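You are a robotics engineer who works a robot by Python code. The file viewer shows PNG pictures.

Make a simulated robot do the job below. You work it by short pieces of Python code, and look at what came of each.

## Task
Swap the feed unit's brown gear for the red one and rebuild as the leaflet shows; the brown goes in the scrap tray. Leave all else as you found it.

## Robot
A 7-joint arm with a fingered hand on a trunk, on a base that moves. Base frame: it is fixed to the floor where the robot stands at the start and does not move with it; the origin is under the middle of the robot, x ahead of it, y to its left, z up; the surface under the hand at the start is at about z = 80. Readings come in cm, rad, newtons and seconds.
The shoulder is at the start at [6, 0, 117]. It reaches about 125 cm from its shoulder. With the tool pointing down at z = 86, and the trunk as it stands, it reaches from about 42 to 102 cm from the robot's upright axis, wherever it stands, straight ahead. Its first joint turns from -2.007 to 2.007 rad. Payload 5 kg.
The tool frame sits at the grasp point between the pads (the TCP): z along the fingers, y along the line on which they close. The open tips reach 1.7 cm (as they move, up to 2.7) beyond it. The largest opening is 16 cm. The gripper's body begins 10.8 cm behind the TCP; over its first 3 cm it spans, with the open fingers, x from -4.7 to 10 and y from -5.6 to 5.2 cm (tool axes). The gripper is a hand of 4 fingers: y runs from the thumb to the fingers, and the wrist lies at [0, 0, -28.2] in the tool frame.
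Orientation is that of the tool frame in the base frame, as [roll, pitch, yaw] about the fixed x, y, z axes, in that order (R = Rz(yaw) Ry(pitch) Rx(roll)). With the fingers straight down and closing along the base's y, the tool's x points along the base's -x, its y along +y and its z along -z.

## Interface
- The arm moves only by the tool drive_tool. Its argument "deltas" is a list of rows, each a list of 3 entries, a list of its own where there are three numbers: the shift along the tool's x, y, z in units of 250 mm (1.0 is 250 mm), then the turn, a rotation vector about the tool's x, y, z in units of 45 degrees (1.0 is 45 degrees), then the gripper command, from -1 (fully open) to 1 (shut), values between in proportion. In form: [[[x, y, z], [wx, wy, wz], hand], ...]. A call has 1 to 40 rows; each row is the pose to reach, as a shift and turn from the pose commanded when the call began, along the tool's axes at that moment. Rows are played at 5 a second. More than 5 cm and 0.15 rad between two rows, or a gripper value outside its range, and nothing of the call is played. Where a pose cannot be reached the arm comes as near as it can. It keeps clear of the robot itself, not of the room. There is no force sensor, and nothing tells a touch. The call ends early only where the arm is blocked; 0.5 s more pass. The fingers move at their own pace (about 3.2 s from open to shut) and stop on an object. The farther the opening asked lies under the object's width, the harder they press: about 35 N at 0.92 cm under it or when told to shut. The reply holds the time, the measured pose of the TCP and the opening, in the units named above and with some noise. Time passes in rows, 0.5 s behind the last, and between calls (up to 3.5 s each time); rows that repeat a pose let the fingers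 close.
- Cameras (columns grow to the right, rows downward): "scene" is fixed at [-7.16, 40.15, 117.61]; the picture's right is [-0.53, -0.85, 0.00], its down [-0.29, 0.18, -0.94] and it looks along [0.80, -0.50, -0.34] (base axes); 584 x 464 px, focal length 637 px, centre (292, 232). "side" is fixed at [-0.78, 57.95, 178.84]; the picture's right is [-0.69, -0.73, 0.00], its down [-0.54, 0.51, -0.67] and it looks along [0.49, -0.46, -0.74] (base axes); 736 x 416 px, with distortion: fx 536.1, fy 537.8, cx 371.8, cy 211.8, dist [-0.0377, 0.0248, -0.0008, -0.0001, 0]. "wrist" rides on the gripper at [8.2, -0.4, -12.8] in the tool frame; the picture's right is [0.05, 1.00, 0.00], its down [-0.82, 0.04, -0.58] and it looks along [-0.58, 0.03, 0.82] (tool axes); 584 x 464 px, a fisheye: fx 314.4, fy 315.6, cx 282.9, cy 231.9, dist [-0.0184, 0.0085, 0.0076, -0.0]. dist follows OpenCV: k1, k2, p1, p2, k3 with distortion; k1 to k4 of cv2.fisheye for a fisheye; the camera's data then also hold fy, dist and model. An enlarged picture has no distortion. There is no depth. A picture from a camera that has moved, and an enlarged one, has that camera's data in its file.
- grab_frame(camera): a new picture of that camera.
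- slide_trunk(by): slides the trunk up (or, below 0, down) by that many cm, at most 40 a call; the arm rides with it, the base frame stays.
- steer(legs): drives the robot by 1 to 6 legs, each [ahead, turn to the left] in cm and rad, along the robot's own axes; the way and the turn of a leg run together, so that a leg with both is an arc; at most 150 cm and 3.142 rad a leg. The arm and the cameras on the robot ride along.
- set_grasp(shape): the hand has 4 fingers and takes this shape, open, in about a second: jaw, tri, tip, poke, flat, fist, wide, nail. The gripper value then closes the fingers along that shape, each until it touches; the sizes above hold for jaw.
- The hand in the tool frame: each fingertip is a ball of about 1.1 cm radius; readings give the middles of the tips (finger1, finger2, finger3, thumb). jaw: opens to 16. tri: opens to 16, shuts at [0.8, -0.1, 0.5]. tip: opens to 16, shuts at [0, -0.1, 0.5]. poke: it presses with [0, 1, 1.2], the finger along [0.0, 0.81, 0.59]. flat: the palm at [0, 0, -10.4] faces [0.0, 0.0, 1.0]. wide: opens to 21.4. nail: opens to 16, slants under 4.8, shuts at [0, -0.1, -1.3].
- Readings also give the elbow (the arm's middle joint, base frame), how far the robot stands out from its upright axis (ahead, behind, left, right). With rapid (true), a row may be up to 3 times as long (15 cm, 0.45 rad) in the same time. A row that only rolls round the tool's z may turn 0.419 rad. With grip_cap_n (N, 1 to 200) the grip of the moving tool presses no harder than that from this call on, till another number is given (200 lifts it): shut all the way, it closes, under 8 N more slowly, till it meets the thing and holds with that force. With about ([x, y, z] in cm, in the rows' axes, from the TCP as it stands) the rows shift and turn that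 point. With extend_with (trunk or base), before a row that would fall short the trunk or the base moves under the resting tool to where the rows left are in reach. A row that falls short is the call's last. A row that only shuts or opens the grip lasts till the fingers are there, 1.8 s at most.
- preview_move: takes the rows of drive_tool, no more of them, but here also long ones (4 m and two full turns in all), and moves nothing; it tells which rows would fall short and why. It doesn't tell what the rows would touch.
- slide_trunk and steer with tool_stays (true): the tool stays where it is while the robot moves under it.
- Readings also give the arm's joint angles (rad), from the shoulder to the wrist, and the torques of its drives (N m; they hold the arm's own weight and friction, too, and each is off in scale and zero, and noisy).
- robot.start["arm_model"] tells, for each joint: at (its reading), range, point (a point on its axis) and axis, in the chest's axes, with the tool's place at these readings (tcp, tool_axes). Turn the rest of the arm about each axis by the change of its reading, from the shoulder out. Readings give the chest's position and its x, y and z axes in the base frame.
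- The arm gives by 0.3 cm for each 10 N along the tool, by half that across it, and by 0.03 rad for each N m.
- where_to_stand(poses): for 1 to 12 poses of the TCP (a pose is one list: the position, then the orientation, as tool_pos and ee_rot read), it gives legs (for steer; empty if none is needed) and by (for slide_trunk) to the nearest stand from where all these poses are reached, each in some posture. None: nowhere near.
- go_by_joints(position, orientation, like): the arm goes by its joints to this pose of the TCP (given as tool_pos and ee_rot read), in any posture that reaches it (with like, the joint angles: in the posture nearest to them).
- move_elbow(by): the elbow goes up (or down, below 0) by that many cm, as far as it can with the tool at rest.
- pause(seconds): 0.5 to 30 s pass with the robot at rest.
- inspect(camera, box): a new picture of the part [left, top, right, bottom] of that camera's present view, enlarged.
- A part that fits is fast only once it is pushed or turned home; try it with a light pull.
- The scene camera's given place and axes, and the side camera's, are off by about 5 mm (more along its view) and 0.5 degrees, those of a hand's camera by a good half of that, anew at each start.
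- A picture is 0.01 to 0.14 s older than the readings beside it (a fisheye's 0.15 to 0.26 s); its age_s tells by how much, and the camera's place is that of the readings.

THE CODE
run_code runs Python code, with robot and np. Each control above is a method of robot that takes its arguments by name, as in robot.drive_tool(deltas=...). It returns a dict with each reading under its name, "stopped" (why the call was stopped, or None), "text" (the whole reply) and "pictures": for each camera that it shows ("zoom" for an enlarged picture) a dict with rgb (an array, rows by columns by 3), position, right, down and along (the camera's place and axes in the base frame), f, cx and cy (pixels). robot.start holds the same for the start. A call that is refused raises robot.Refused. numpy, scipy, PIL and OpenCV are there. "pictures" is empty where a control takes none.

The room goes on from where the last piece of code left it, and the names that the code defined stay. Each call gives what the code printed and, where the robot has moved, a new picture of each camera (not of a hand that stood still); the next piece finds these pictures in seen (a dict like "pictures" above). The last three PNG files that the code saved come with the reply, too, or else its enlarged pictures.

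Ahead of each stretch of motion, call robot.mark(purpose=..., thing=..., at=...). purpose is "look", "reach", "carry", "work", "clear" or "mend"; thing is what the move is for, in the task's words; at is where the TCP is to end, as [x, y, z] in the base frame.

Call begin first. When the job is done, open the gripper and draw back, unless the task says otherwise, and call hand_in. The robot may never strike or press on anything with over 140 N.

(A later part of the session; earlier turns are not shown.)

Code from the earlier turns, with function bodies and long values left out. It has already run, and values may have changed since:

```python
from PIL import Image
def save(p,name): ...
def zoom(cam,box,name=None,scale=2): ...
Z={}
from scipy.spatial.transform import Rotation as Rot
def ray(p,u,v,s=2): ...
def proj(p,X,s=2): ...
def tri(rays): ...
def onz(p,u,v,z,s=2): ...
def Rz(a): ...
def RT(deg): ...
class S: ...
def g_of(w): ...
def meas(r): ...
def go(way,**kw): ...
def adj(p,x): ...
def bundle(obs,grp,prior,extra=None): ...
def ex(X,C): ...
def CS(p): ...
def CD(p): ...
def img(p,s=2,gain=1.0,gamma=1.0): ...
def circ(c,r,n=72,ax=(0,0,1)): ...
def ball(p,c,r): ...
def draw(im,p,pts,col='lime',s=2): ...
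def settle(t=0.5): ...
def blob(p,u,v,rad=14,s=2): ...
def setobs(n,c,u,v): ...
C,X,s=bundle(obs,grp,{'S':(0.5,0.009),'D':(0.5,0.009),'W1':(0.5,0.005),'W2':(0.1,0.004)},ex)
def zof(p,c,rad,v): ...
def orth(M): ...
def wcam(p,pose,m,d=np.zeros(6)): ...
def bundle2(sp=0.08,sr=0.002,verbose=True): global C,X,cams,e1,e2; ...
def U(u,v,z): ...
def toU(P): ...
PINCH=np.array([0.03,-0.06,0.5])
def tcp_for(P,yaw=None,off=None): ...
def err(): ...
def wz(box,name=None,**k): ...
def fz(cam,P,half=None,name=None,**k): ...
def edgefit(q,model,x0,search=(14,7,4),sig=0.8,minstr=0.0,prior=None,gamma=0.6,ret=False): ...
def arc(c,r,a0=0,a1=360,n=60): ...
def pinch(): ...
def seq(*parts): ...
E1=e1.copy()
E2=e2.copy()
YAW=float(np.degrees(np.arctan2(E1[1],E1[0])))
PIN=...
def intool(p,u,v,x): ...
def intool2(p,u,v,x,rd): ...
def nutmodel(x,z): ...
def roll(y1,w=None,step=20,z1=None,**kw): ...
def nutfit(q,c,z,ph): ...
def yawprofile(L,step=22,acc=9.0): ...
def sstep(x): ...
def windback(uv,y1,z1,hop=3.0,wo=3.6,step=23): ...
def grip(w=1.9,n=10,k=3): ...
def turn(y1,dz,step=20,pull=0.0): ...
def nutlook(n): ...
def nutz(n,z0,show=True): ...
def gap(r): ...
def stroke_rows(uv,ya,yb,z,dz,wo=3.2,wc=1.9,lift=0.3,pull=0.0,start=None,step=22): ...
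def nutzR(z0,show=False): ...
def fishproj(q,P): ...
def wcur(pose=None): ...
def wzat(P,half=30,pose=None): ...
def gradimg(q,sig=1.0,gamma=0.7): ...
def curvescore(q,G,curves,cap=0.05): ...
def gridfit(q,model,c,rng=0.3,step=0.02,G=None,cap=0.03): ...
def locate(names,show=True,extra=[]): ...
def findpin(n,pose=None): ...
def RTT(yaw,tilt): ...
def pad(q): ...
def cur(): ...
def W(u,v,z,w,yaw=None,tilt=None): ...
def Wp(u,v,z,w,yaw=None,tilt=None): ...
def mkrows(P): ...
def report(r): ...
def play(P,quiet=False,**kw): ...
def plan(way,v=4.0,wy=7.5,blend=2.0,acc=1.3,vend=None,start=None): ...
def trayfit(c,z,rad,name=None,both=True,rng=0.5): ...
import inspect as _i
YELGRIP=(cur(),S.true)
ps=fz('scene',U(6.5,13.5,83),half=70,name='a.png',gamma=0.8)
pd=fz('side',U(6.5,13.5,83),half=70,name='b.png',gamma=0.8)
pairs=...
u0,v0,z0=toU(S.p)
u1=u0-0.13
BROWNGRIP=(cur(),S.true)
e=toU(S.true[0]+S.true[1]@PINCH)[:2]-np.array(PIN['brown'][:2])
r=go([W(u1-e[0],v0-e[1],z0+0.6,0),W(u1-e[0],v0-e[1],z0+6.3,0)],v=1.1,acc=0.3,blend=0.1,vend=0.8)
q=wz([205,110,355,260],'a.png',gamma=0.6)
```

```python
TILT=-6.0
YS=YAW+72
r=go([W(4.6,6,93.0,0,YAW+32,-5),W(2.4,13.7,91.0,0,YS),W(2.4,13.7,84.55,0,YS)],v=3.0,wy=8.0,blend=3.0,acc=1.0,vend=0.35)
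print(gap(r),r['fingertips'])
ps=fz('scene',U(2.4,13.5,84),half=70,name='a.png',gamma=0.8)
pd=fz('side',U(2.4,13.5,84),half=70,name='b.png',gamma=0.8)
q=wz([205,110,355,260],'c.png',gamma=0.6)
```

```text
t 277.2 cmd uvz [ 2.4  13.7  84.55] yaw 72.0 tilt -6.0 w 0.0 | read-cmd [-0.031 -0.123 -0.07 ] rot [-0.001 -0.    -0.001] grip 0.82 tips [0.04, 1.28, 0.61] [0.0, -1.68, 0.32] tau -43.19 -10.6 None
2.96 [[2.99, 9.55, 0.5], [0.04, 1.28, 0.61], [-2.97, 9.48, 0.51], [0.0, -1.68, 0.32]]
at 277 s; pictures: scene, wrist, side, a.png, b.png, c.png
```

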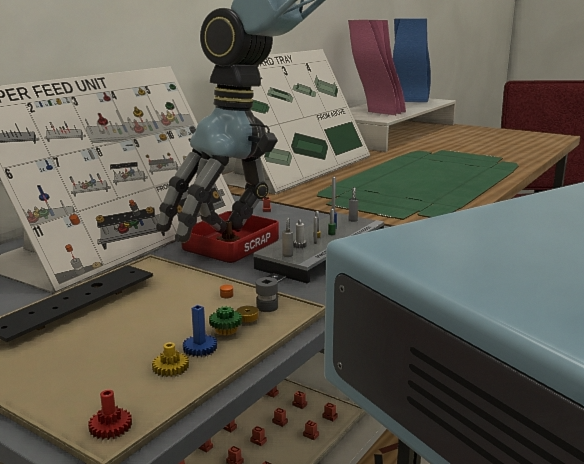

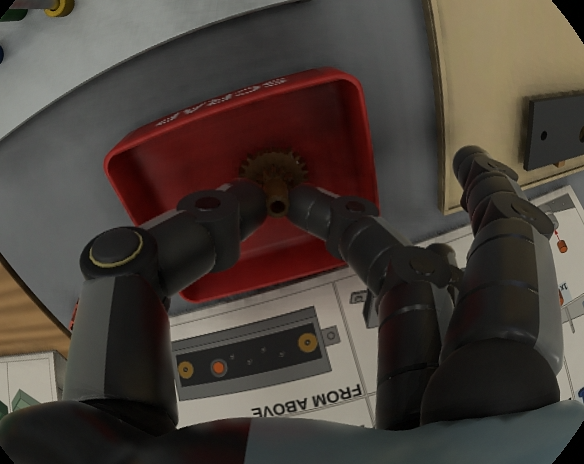

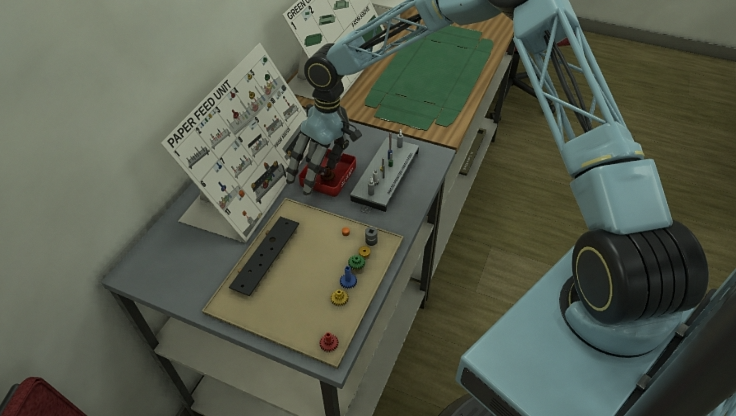

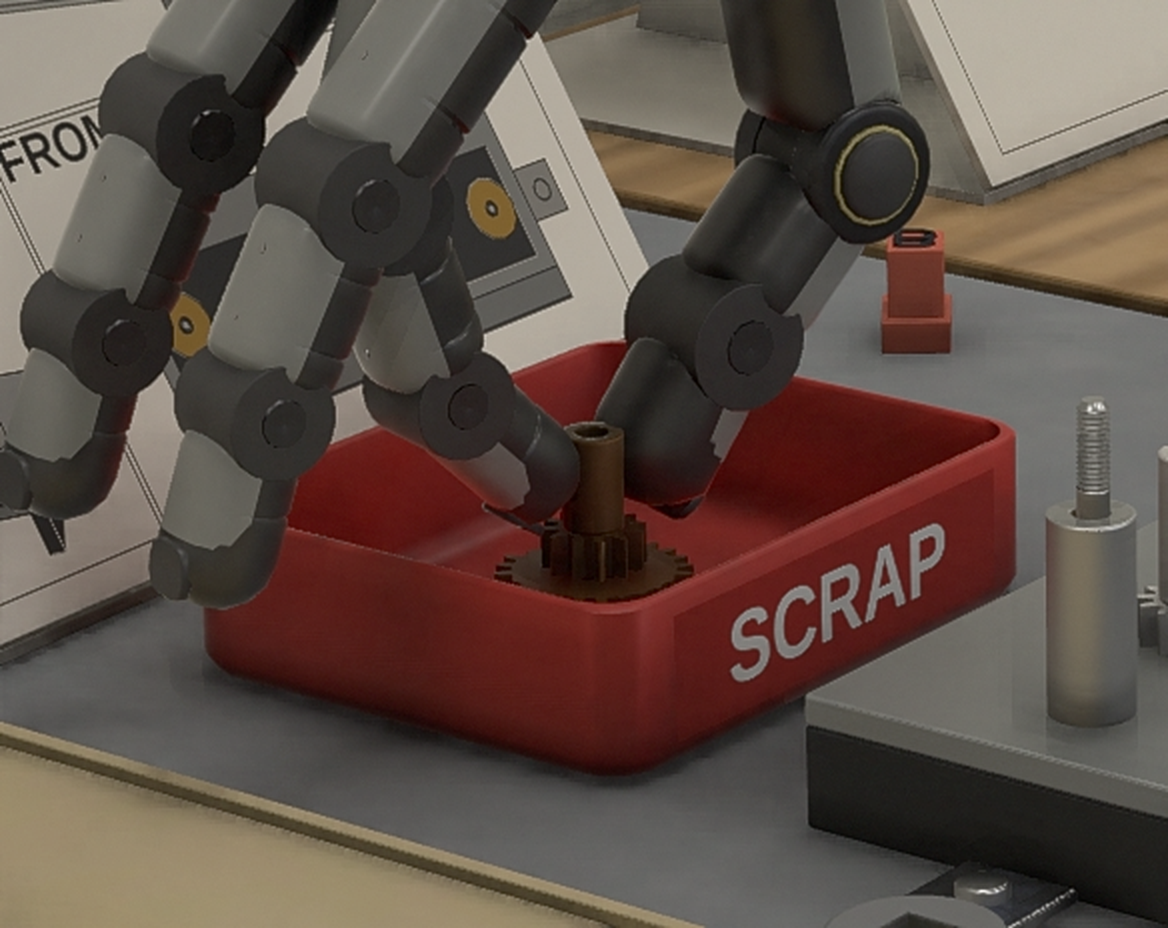

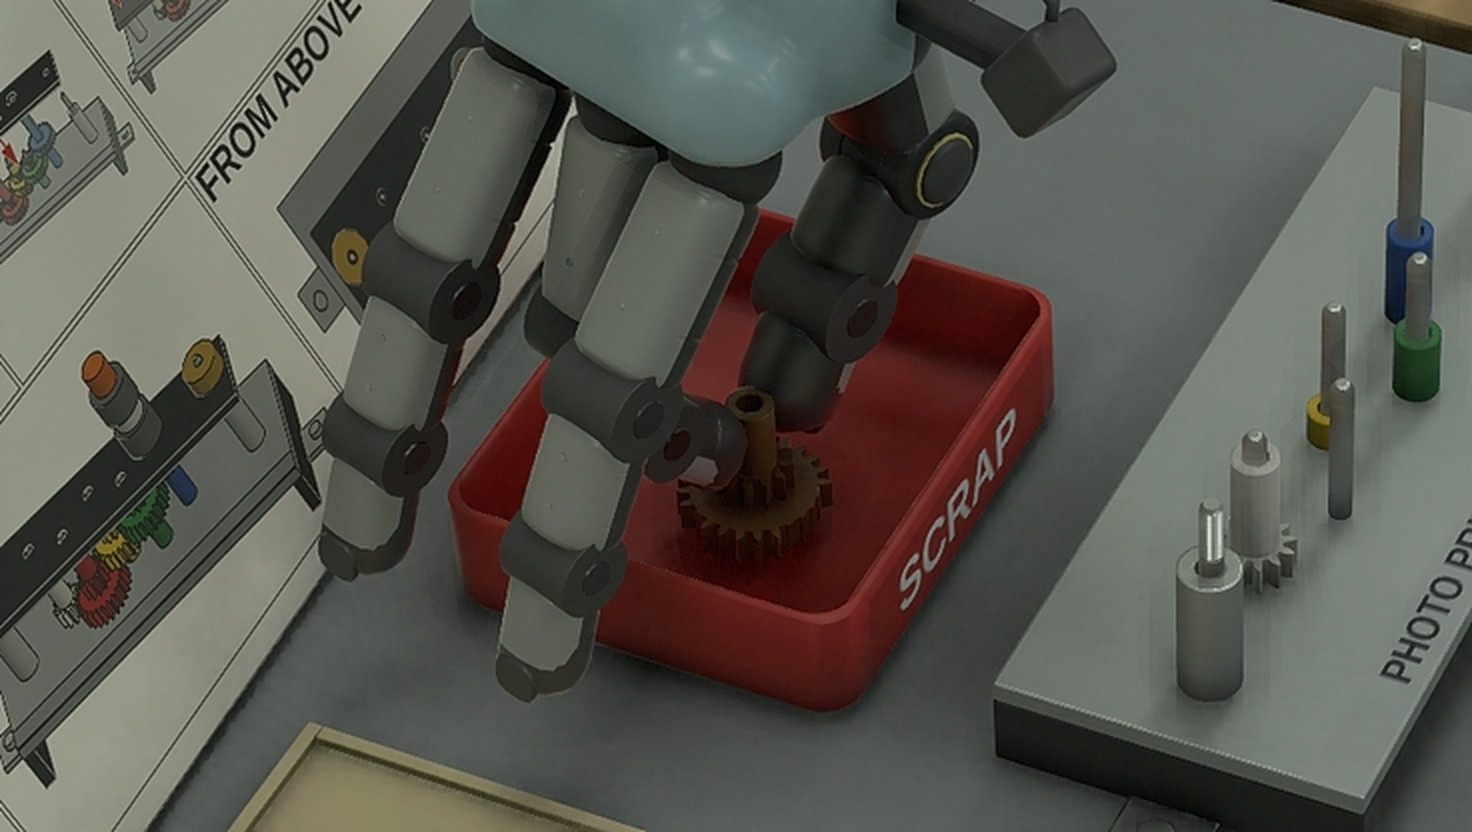

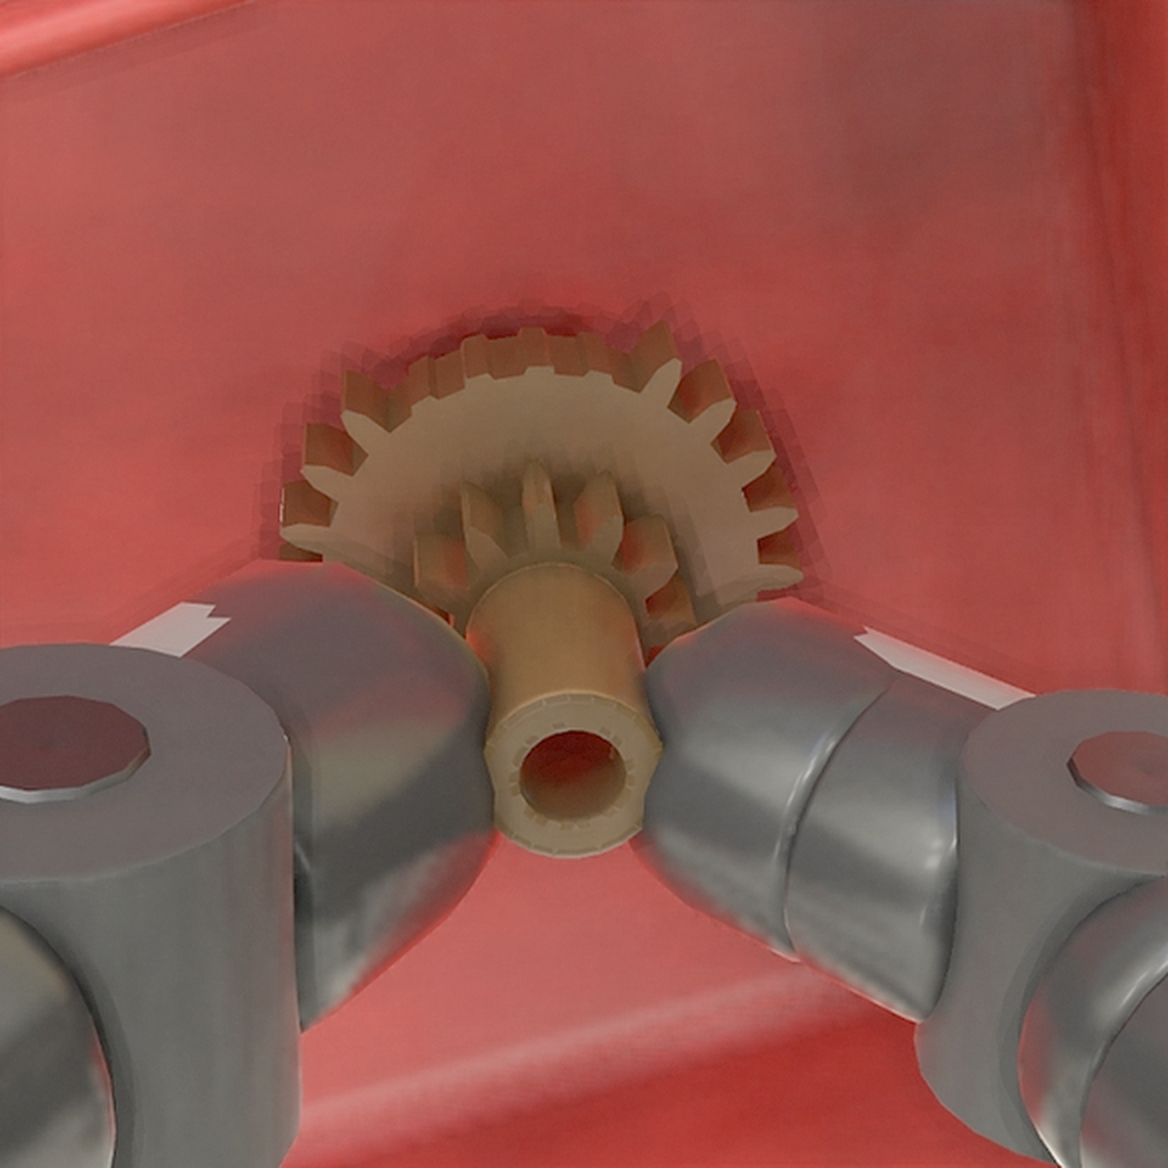

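```python
def teeth(c,z,n,ph,rr,rt,wr=0.10,wt=0.035,a0=-1e9,a1=1e9,Rm=None,org=None):
    """tooth outlines (top face) as polylines; ph in deg from +u"""
    out=[]
    for k in range(n):
        a=ph+360.0/n*k
        if not any(a0<=a+j*360<=a1 for j in(-1,0,1)): continue
        t=np.radians(a);er=np.array([np.cos(t),np.sin(t)]);et=np.array([-np.sin(t),np.cos(t)])
        rs=np.linspace(rr,rt,5);ws=np.interp(rs,[rr,rr+0.5*(rt-rr),rt],[wr,wr*0.88,wt])
        for sg in(1,-1):
            pts=[np.array(c)+r_*er+sg*w_*et for r_,w_ in zip(rs,ws)]
            out.append(np.array([U(a_,b_,z) for a_,b_ in pts]))
    return out
def phasefit(p,c,z,n,rr,rt,a0=-1e9,a1=1e9,name=None,sig=0.8):
    G=gradimg(p,sig);per=360.0/n;phs=np.arange(-per/2,per/2,0.5)
    sc=[curvescore(p,G,teeth(c,z,n,ph,rr,rt,a0=a0,a1=a1),0.03) for ph in phs];ph=phs[int(np.argmax(sc))]
    if name:
        im=img(p,gamma=0.7)
        for a in teeth(c,z,n,ph,rr,rt,a0=a0,a1=a1): draw(im,p,a)
        im.save(name)
    return ph,round(max(sc),3),round(float(np.median(sc)),3)
RED=trayfit((-40.49,-8.15),84.48,[0.62,0.34],rng=0.3)
p=fz('scene',U(RED[0],RED[1],82.5));p2=fz('side',U(RED[0],RED[1],82.5))
print(phasefit(p,RED[:2],RED[2]-2.84,24,1.65,1.98,name='a.png'),phasefit(p2,RED[:2],RED[2]-2.84,24,1.65,1.98,name='b.png'))
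print(phasefit(p,RED[:2],RED[2]-1.94,12,0.72,1.05,a0=120,a1=300),phasefit(p2,RED[:2],RED[2]-1.94,12,0.72,1.05))
p=fz('scene',U(4,0.6,84));print(phasefit(p,PIN['white'][:2],83.48,12,0.72,1.05,a0=100,a1=300,name='c.png'))
```

```text
trayfit [(array([-40.534,  -8.194]), np.float64(0.99)), (array([-40.561,  -8.146]), np.float64(1.0))] tri [-40.524  -8.139  84.438] 0.023
(np.float64(-1.0), np.float64(0.597), 0.478) (np.float64(-2.5), np.float64(0.899), 0.675)
(np.float64(-2.0), np.float64(0.594), 0.495) (np.float64(-1.0), np.float64(0.824), 0.631)
(np.float64(-2.0), np.float64(0.944), 0.695)
at 277 s; pictures: a.png, b.png, c.png
```

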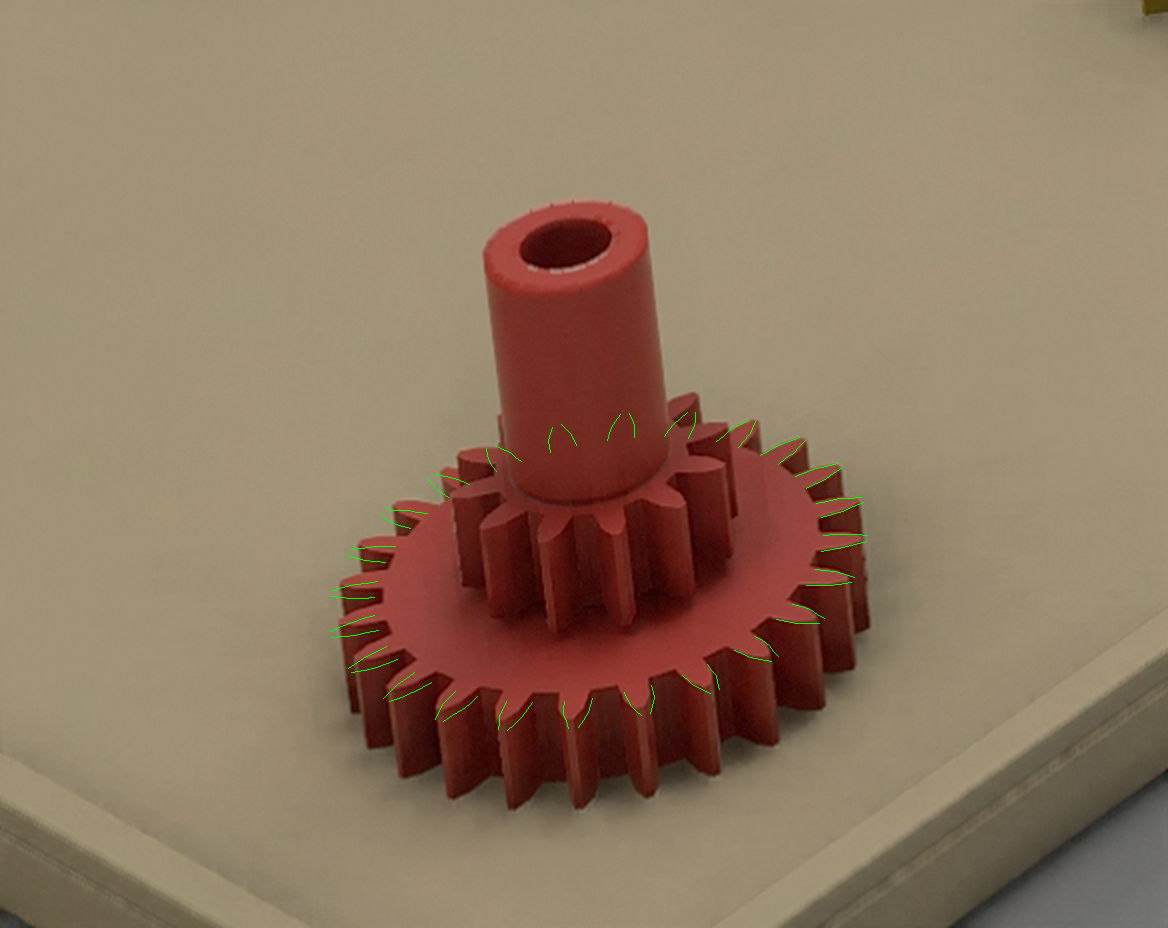

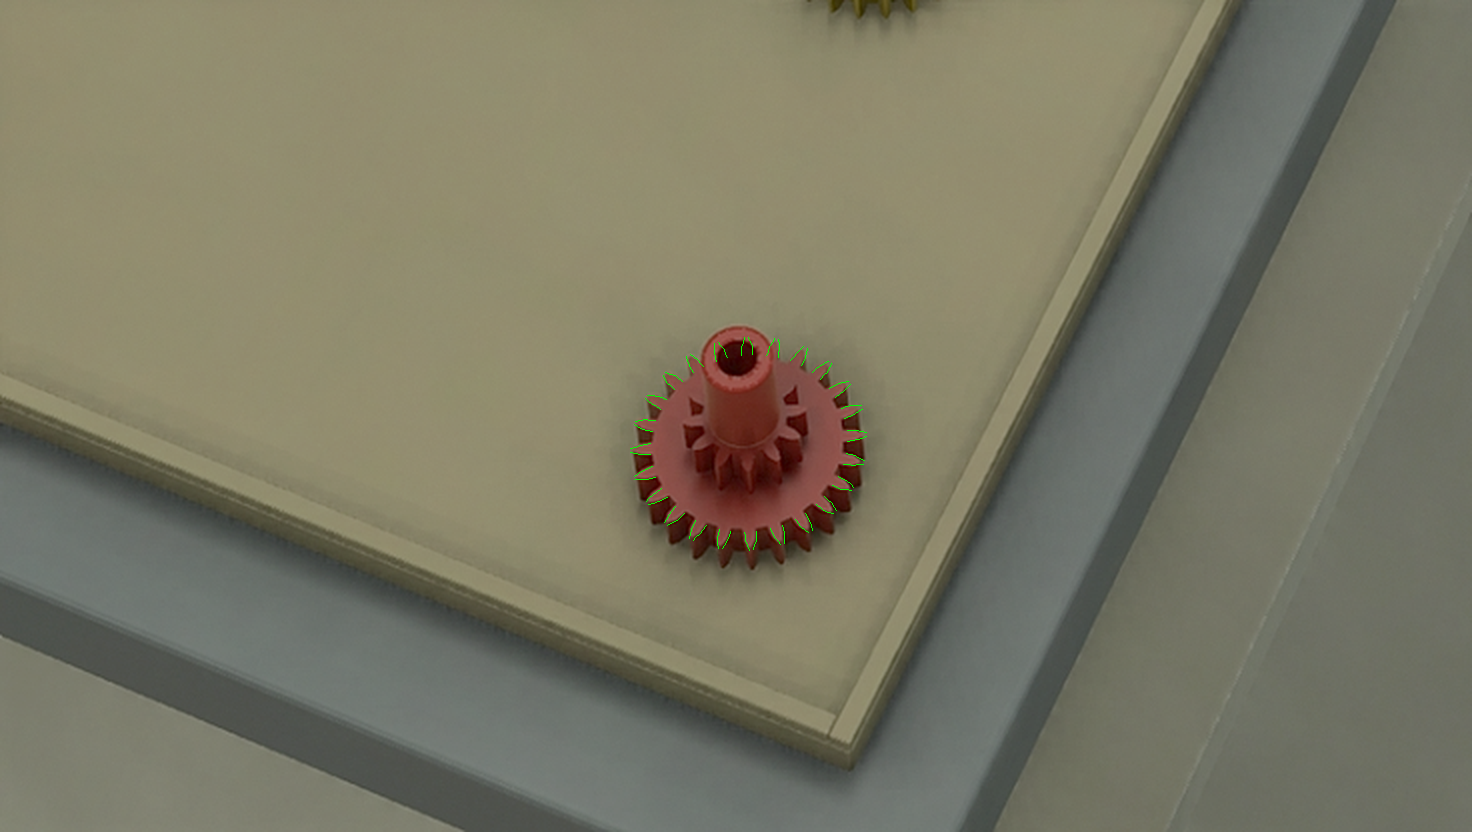

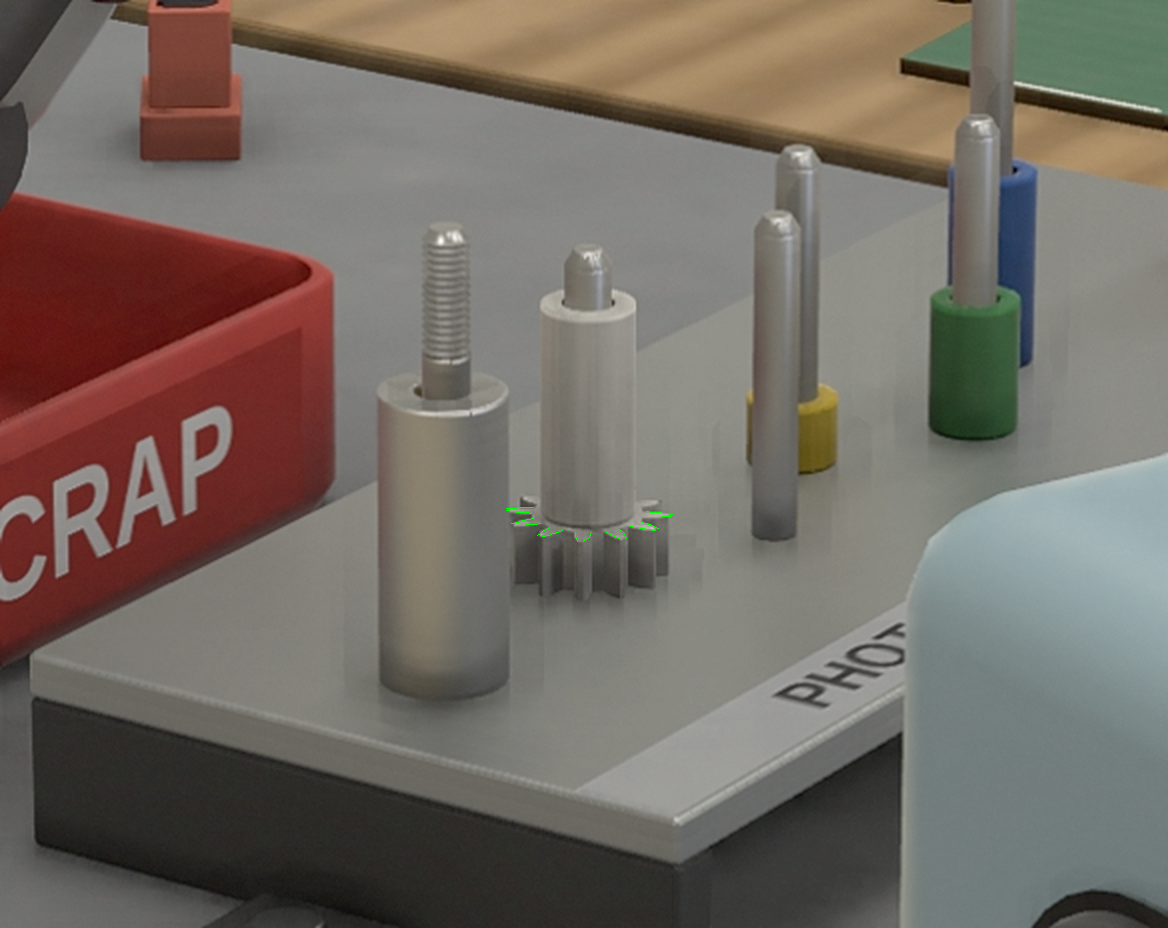

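```python
EZ=np.array([0,0,1.0]);BU=np.array([E1,E2,EZ]).T
GP=dict(rr=1.645,rt=1.975,wr=0.095,wm=0.082,wt=0.028,pr=0.725,pt=1.05,pwr=0.095,pwm=0.082,pwt=0.028,rb=0.345,rh=0.61)
def tooth2d(a,rr,rt,wr,wm,wt):
    t=np.radians(a);er=np.array([np.cos(t),np.sin(t)]);et=np.array([-np.sin(t),np.cos(t)])
    f=np.linspace(0.1,0.92,6);rs=rr+f*(rt-rr);ws=np.polyval(np.polyfit([0,0.5,1],[wr,wm,wt],2),f)
    return [rs[:,None]*er+sg*ws[:,None]*et for sg in(1,-1)]
def arc2d(r,a0,a1,n):
    t=np.radians(np.linspace(a0,a1,n));return r*np.c_[np.cos(t),np.sin(t)]
def gearlocal(kind,ph,ph0,face=180,g=GP,span=62):
    H={'red':3.64,'yellow':2.74,'green':1.82,'blue':5.18}[kind];out=[]
    z3=lambda a,z:np.c_[a,np.full(len(a),z)]
    for k in range(24):
        if abs((ph0+15*k-face+180)%360-180)>span: continue
        a=ph+15*k
        out+=[z3(c,0.8) for c in tooth2d(a,g['rr'],g['rt'],g['wr'],g['wm'],g['wt'])]
        out.append(z3(arc2d(g['rr'],a+4.5,a+10.5,4),0.8))
    if kind!='blue':
        for k in range(12):
            if abs((ph0+30*k-face+180)%360-180)>(span+3 if kind!='green' else 200): continue
            out+=[z3(c,1.7) for c in tooth2d(ph+30*k,g['pr'],g['pt'],g['pwr'],g['pwm'],g['pwt'])]
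    out.append(z3(arc2d(g['rb'],0,360,49),H))
    if kind!='blue':
        out.append(z3(arc2d(g['rh'],face+180-35,face+180+35,15),H))
    else:
        t=np.radians(ph);Rm=np.array([[np.cos(t),-np.sin(t)],[np.sin(t),np.cos(t)]]);h=0.515;s=np.linspace(-0.42,0.42,10)
        for a in (np.c_[s,0*s+h],np.c_[s,0*s-h],np.c_[0*s+h,s],np.c_[0*s-h,s]): out.append(z3(a@Rm.T,H))
    return out
def gearworld(loc,x):
    Rm=BU@Rot.from_rotvec(np.radians([x[3],x[4],0])).as_matrix();c=U(*x[:3])
    return [c+a@Rm.T for a in loc]
def gearfit(q,pose,kind,x0,face=180,name=None,search=(6,4,2.5,2),prior=(0.3,0.3,0.2,4,4,6),span=62,quiet=False):
    """x = bottom centre u,v,z, tilt about u, about v (deg), phase"""
    c=wcam(q,pose,C['M']);model=lambda x:gearworld(gearlocal(kind,x[5],x0[5],face,GP,span),x)
    x,m,fr=edgefit(c,model,np.array(x0,float),search=search,prior=prior,sig=0.9)
    if name:
        im=img(c,gamma=0.6)
        for a in model(x): draw(im,c,a)
        im.save(name)
    if not quiet: print('  gearfit',kind,np.round(x,3),round(m,2),round(fr,2))
    return x
x=gearfit(Z['yelgrip'],YELGRIP[1],'yellow',[8.904,0.62,83.58,0,0,0],name='a.png')
x=gearfit(Z['browngrip'],BROWNGRIP[1],'red',[6.453,-0.62,82.68,0,0,0],name='b.png')
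x=gearfit(Z['yelheld'],YELGRIP[1],'yellow',[8.904,0.57,83.58,-2,0,0],name='c.png')
x=gearfit(Z['brownheld'],BROWNGRIP[1],'red',[6.5,-0.72,82.68,-3,0,0])
```

```text
gearfit yellow [ 9.069  0.686 83.35   0.101 -0.752  1.011] 0.52 0.73
  gearfit red [ 6.582 -0.684 82.385 -1.375  0.14  -1.007] 0.54 0.77
  gearfit yellow [ 9.048  0.611 83.198 -2.316  0.575  0.926] 0.51 0.76
  gearfit red [ 6.554 -0.615 82.354 -0.865  1.042  2.741] 0.75 0.68
at 277 s; pictures: a.png, b.png, c.png
```

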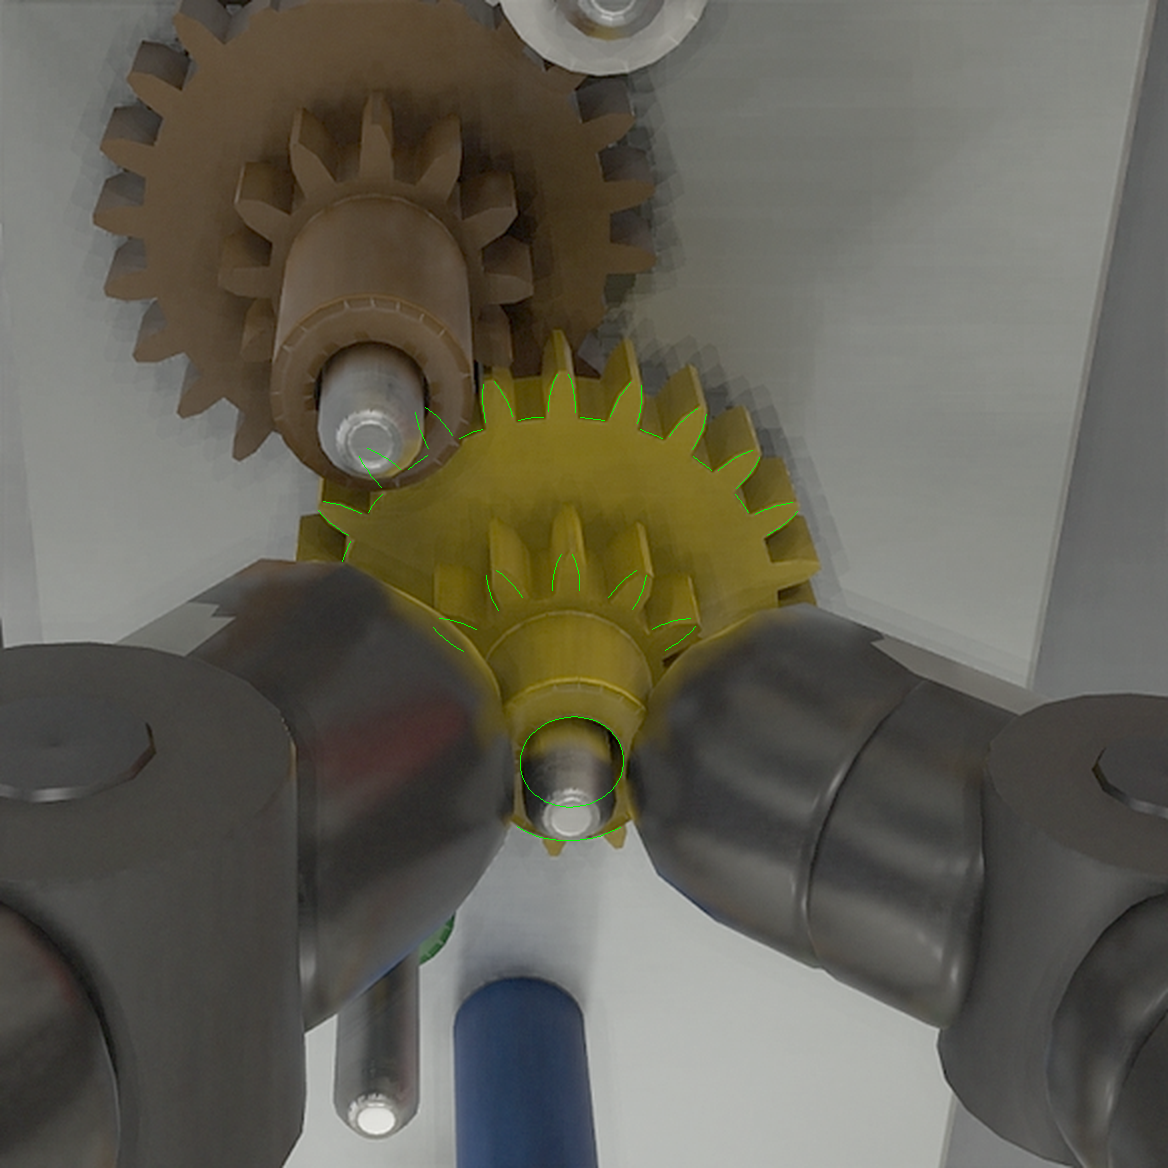

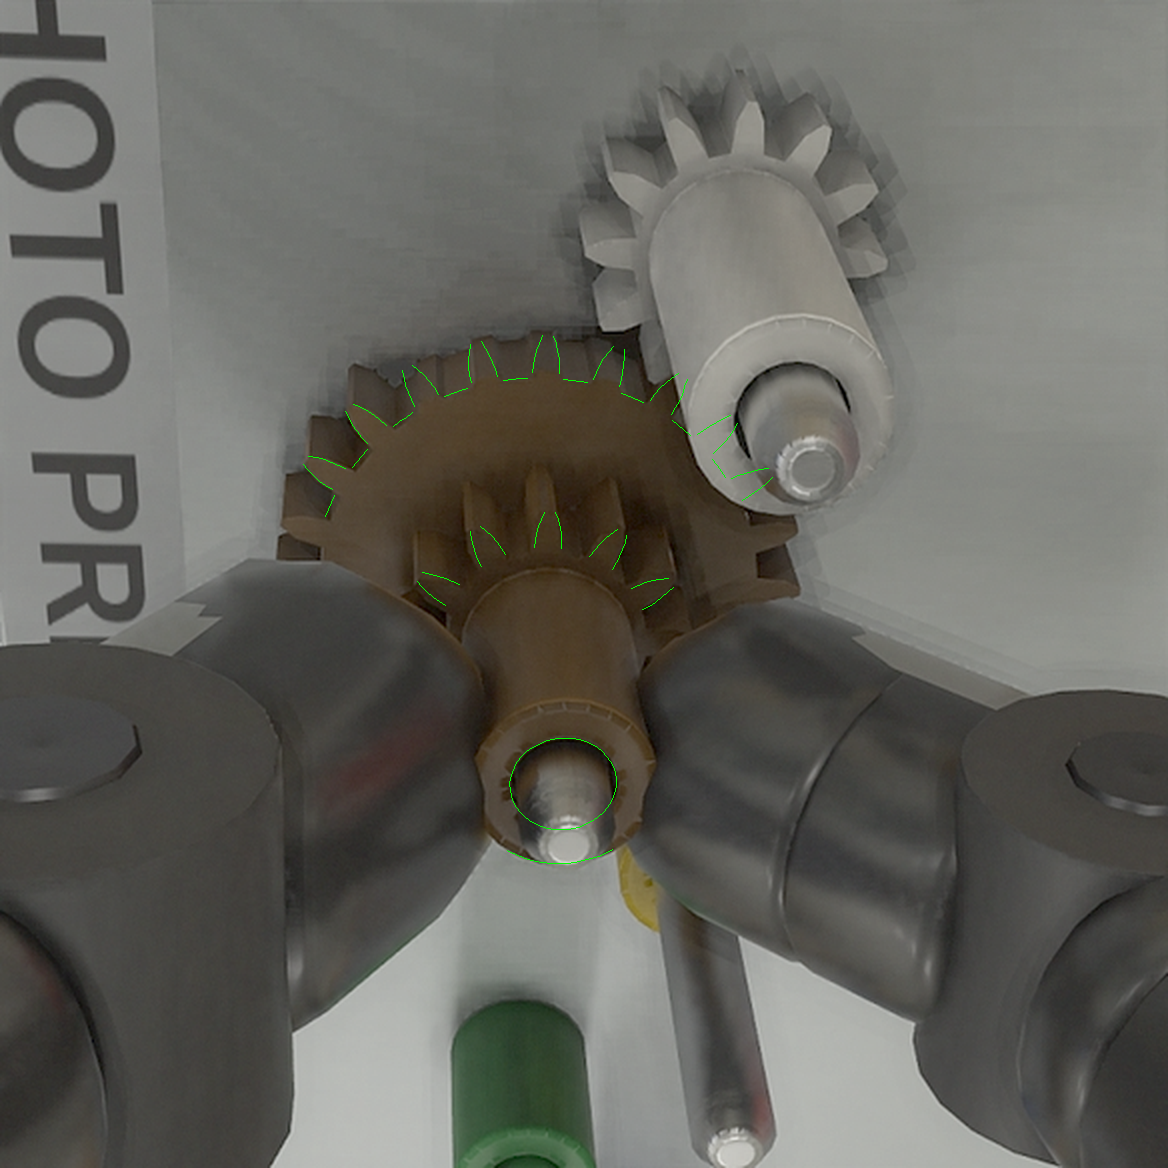

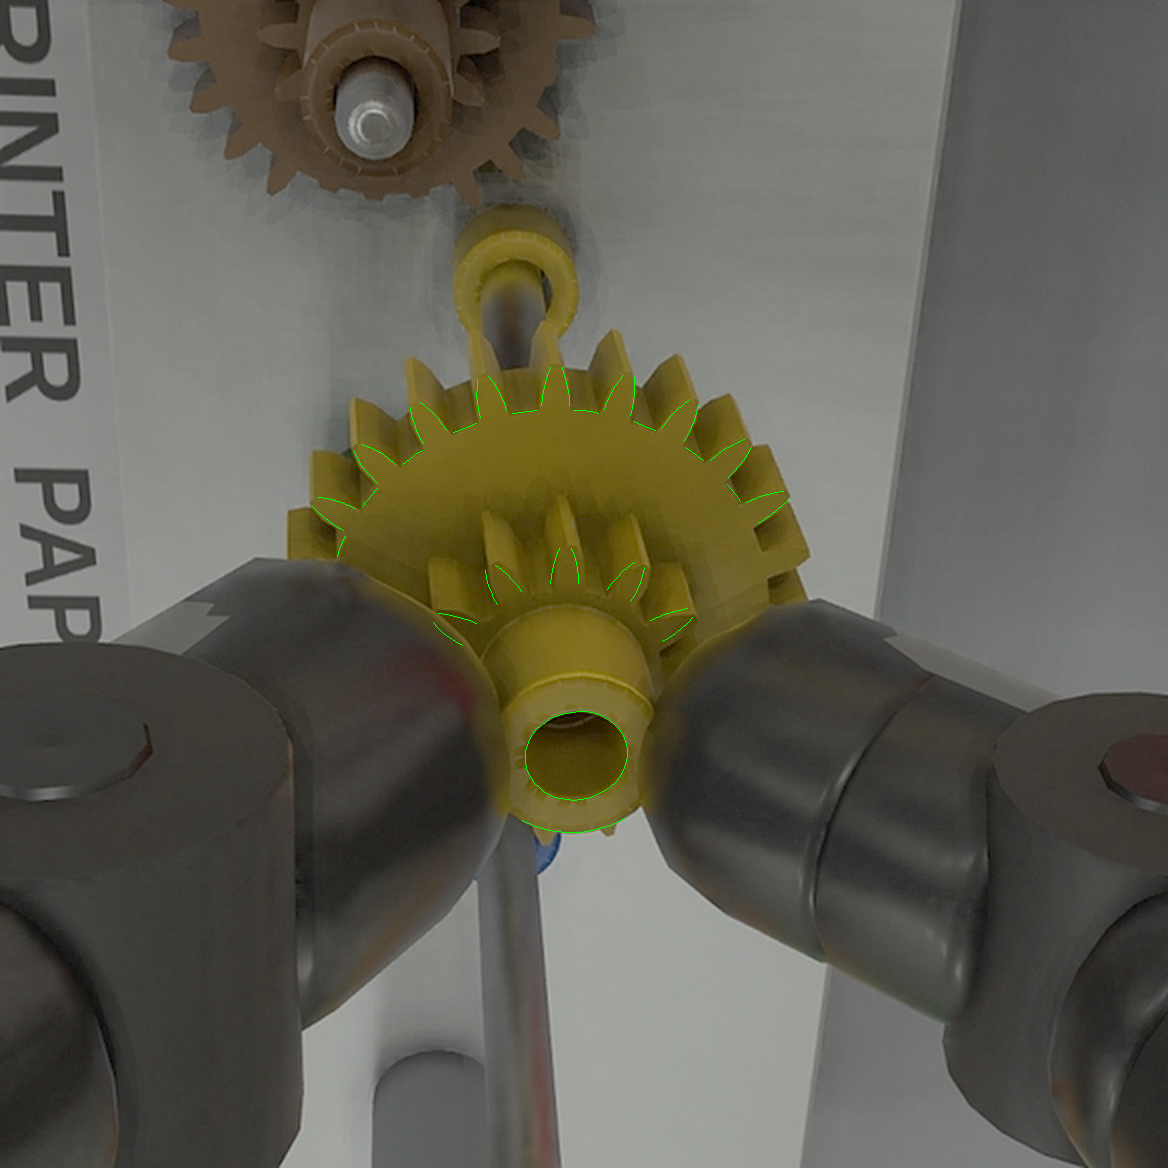

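```python
keys=['rr','rt','wr','wm','wt','pr','pt','pwr','pwm','pwt','rb','rh']
for nm in ['yelgrip','yelput']:
    c=wcam(Z[nm],YELGRIP[1],C['M'])
    def model(x):
        g=dict(zip(keys,x[6:]));return gearworld(gearlocal('yellow',x[5],0,180,g),x)
    x0=np.r_[8.904,0.66,83.58,0,0,1,1.62,1.94,.095,.082,.028,.70,1.03,.095,.082,.028,.34,.60]
    x,m,fr=edgefit(c,model,x0,search=(5,3,2,2),sig=0.9,prior=[.1,.1,.002,1,.3,3]+[.05,.02,.02,.02,.02,.02,.02,.02,.02,.02,.02,.02])
    print(nm,np.round(x,3),m,fr)
im=img(c,gamma=0.6)
for a in model(x): draw(im,c,a)
im.crop((270,300,870,900)).resize((1200,1200),Image.LANCZOS).save('a.png')
```

```text
yelgrip [ 8.955  0.675 83.58   0.266 -1.072  1.146  1.608  1.943  0.102  0.093  0.028  0.7    1.028  0.07   0.047 -0.011  0.342  0.588] 0.2604094758301164 0.816793893129771
yelput [ 8.886  0.69  83.58   0.129 -0.521  1.003  1.599  1.94   0.1    0.093  0.027  0.699  1.027  0.082  0.057 -0.015  0.336  0.588] 0.21726815099831323 0.909433962264151
at 277 s; pictures: a.png
```

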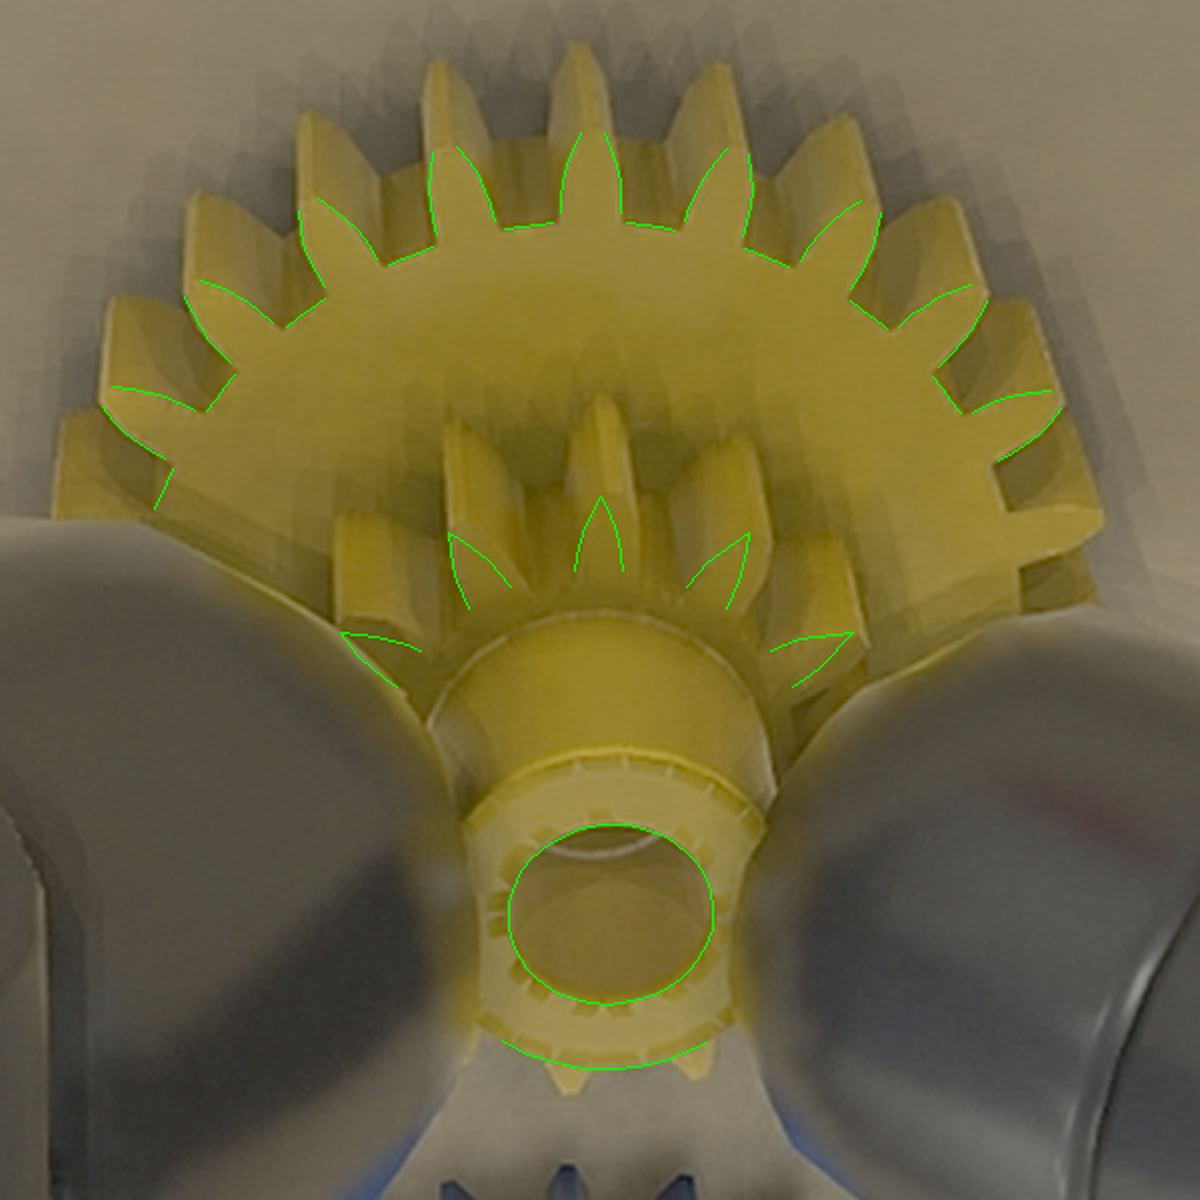

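```python
GP.update(rr=1.603,rt=1.94,wr=0.101,wm=0.093,wt=0.028,pr=0.70,pt=1.03,pwr=0.09,pwm=0.085,pwt=0.025,rb=0.339,rh=0.59)
def gearlocal(kind,ph,ph0,face=180,g=GP,span=62):
    H={'red':3.64,'yellow':2.74,'green':1.82,'blue':5.18}[kind];out=[]
    z3=lambda a,z:np.c_[a,np.full(len(a),z)]
    for k in range(24):
        da=abs((ph0+15*k-face+180)%360-180)
        if da>span: continue
        a=ph+15*k
        out+=[z3(c,0.8) for c in tooth2d(a,g['rr'],g['rt'],g['wr'],g['wm'],g['wt'])]
        out.append(z3(arc2d(g['rr'],a+4.5,a+10.5,4),0.8))
        if da<24: out+=[z3(c[2:],0.0) for c in tooth2d(a,g['rr'],g['rt'],g['wr'],g['wm'],g['wt'])]
    out.append(z3(arc2d(g['rb'],0,360,49),H))
    if kind!='blue':
        out.append(z3(arc2d(g['rh'],face+180-35,face+180+35,15),H))
    else:
        t=np.radians(ph);Rm=np.array([[np.cos(t),-np.sin(t)],[np.sin(t),np.cos(t)]]);h=0.515;s=np.linspace(-0.42,0.42,10)
        for a in (np.c_[s,0*s+h],np.c_[s,0*s-h],np.c_[0*s+h,s],np.c_[0*s-h,s]): out.append(z3(a@Rm.T,H))
    return out
for nm in ['yelgrip','yelheld','yelput']: gearfit(Z[nm],YELGRIP[1],'yellow',[8.904,0.62,83.58,0,0,0])
robot.mark(purpose='clear',thing='brown gear',at=[float(a) for a in U(2.4,13.7,90)])
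r=play([W(2.4,13.7,84.47,0.6,YS),W(2.4,13.7,84.45,1.5,YS),W(2.4,13.7,84.5,2.3,YS),W(2.4,13.7,84.7,2.5,YS)],quiet=True)
TILT=-6.3
robot.mark(purpose='reach',thing='red gear',at=[float(a) for a in U(RED[0],RED[1],84.45)])
r=go([W(2.4,13.7,91.5,2.5,YS),W(-14,6,92.5,2.6,YAW+48),Wp(RED[0],RED[1],91.0,2.8),Wp(RED[0],RED[1],84.45,2.7)],v=4.0,wy=8.0,blend=3.0,acc=1.1,vend=0.5)
settle()
q=wz([205,110,355,260]);x=gearfit(q,meas(S.last),'red',[RED[0],RED[1],80.8,0,0,-1.5],name='a.png',search=(14,8,4,2.5,2),prior=(.3,.3,.1,.3,.3,3),span=85)
print('pinch',toU(pinch()))
p=fz('scene',U(RED[0],RED[1],83),name='b.png',gamma=0.7)
```

```text
gearfit yellow [ 8.942  0.681 83.609  0.52  -1.23   1.296] 0.24 0.88
  gearfit yellow [ 8.908  0.595 83.497 -2.082 -0.095  1.141] 0.24 0.92
  gearfit yellow [ 8.905  0.694 83.535  0.175 -0.375  1.038] 0.22 0.96
t 284.2 cmd uvz [-40.494  -8.134  84.45 ] yaw 0.0 tilt -6.3 w 2.7 | read-cmd [ 0.013 -0.07  -0.03 ] rot [0.006 0.002 0.   ] grip 2.71 tips [-0.05, 2.4, 0.72] [0.01, -2.66, 0.39] tau -28.58 -5.16 None
t 284.7 cmd uvz [-40.494  -8.134  84.45 ] yaw 0.0 tilt -6.3 w 2.7 | read-cmd [ 0.017 -0.061 -0.05 ] rot [0.006 0.002 0.002] grip 2.71 tips [-0.05, 2.4, 0.72] [0.01, -2.66, 0.39] tau -28.5 -7.15 None
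  gearfit red [-40.393  -8.141  80.81    0.098  -0.04   -2.575] 0.23 0.98
pinch [-40.51   -8.199  83.897]
at 285 s; pictures: scene, wrist, side, a.png, b.png
```

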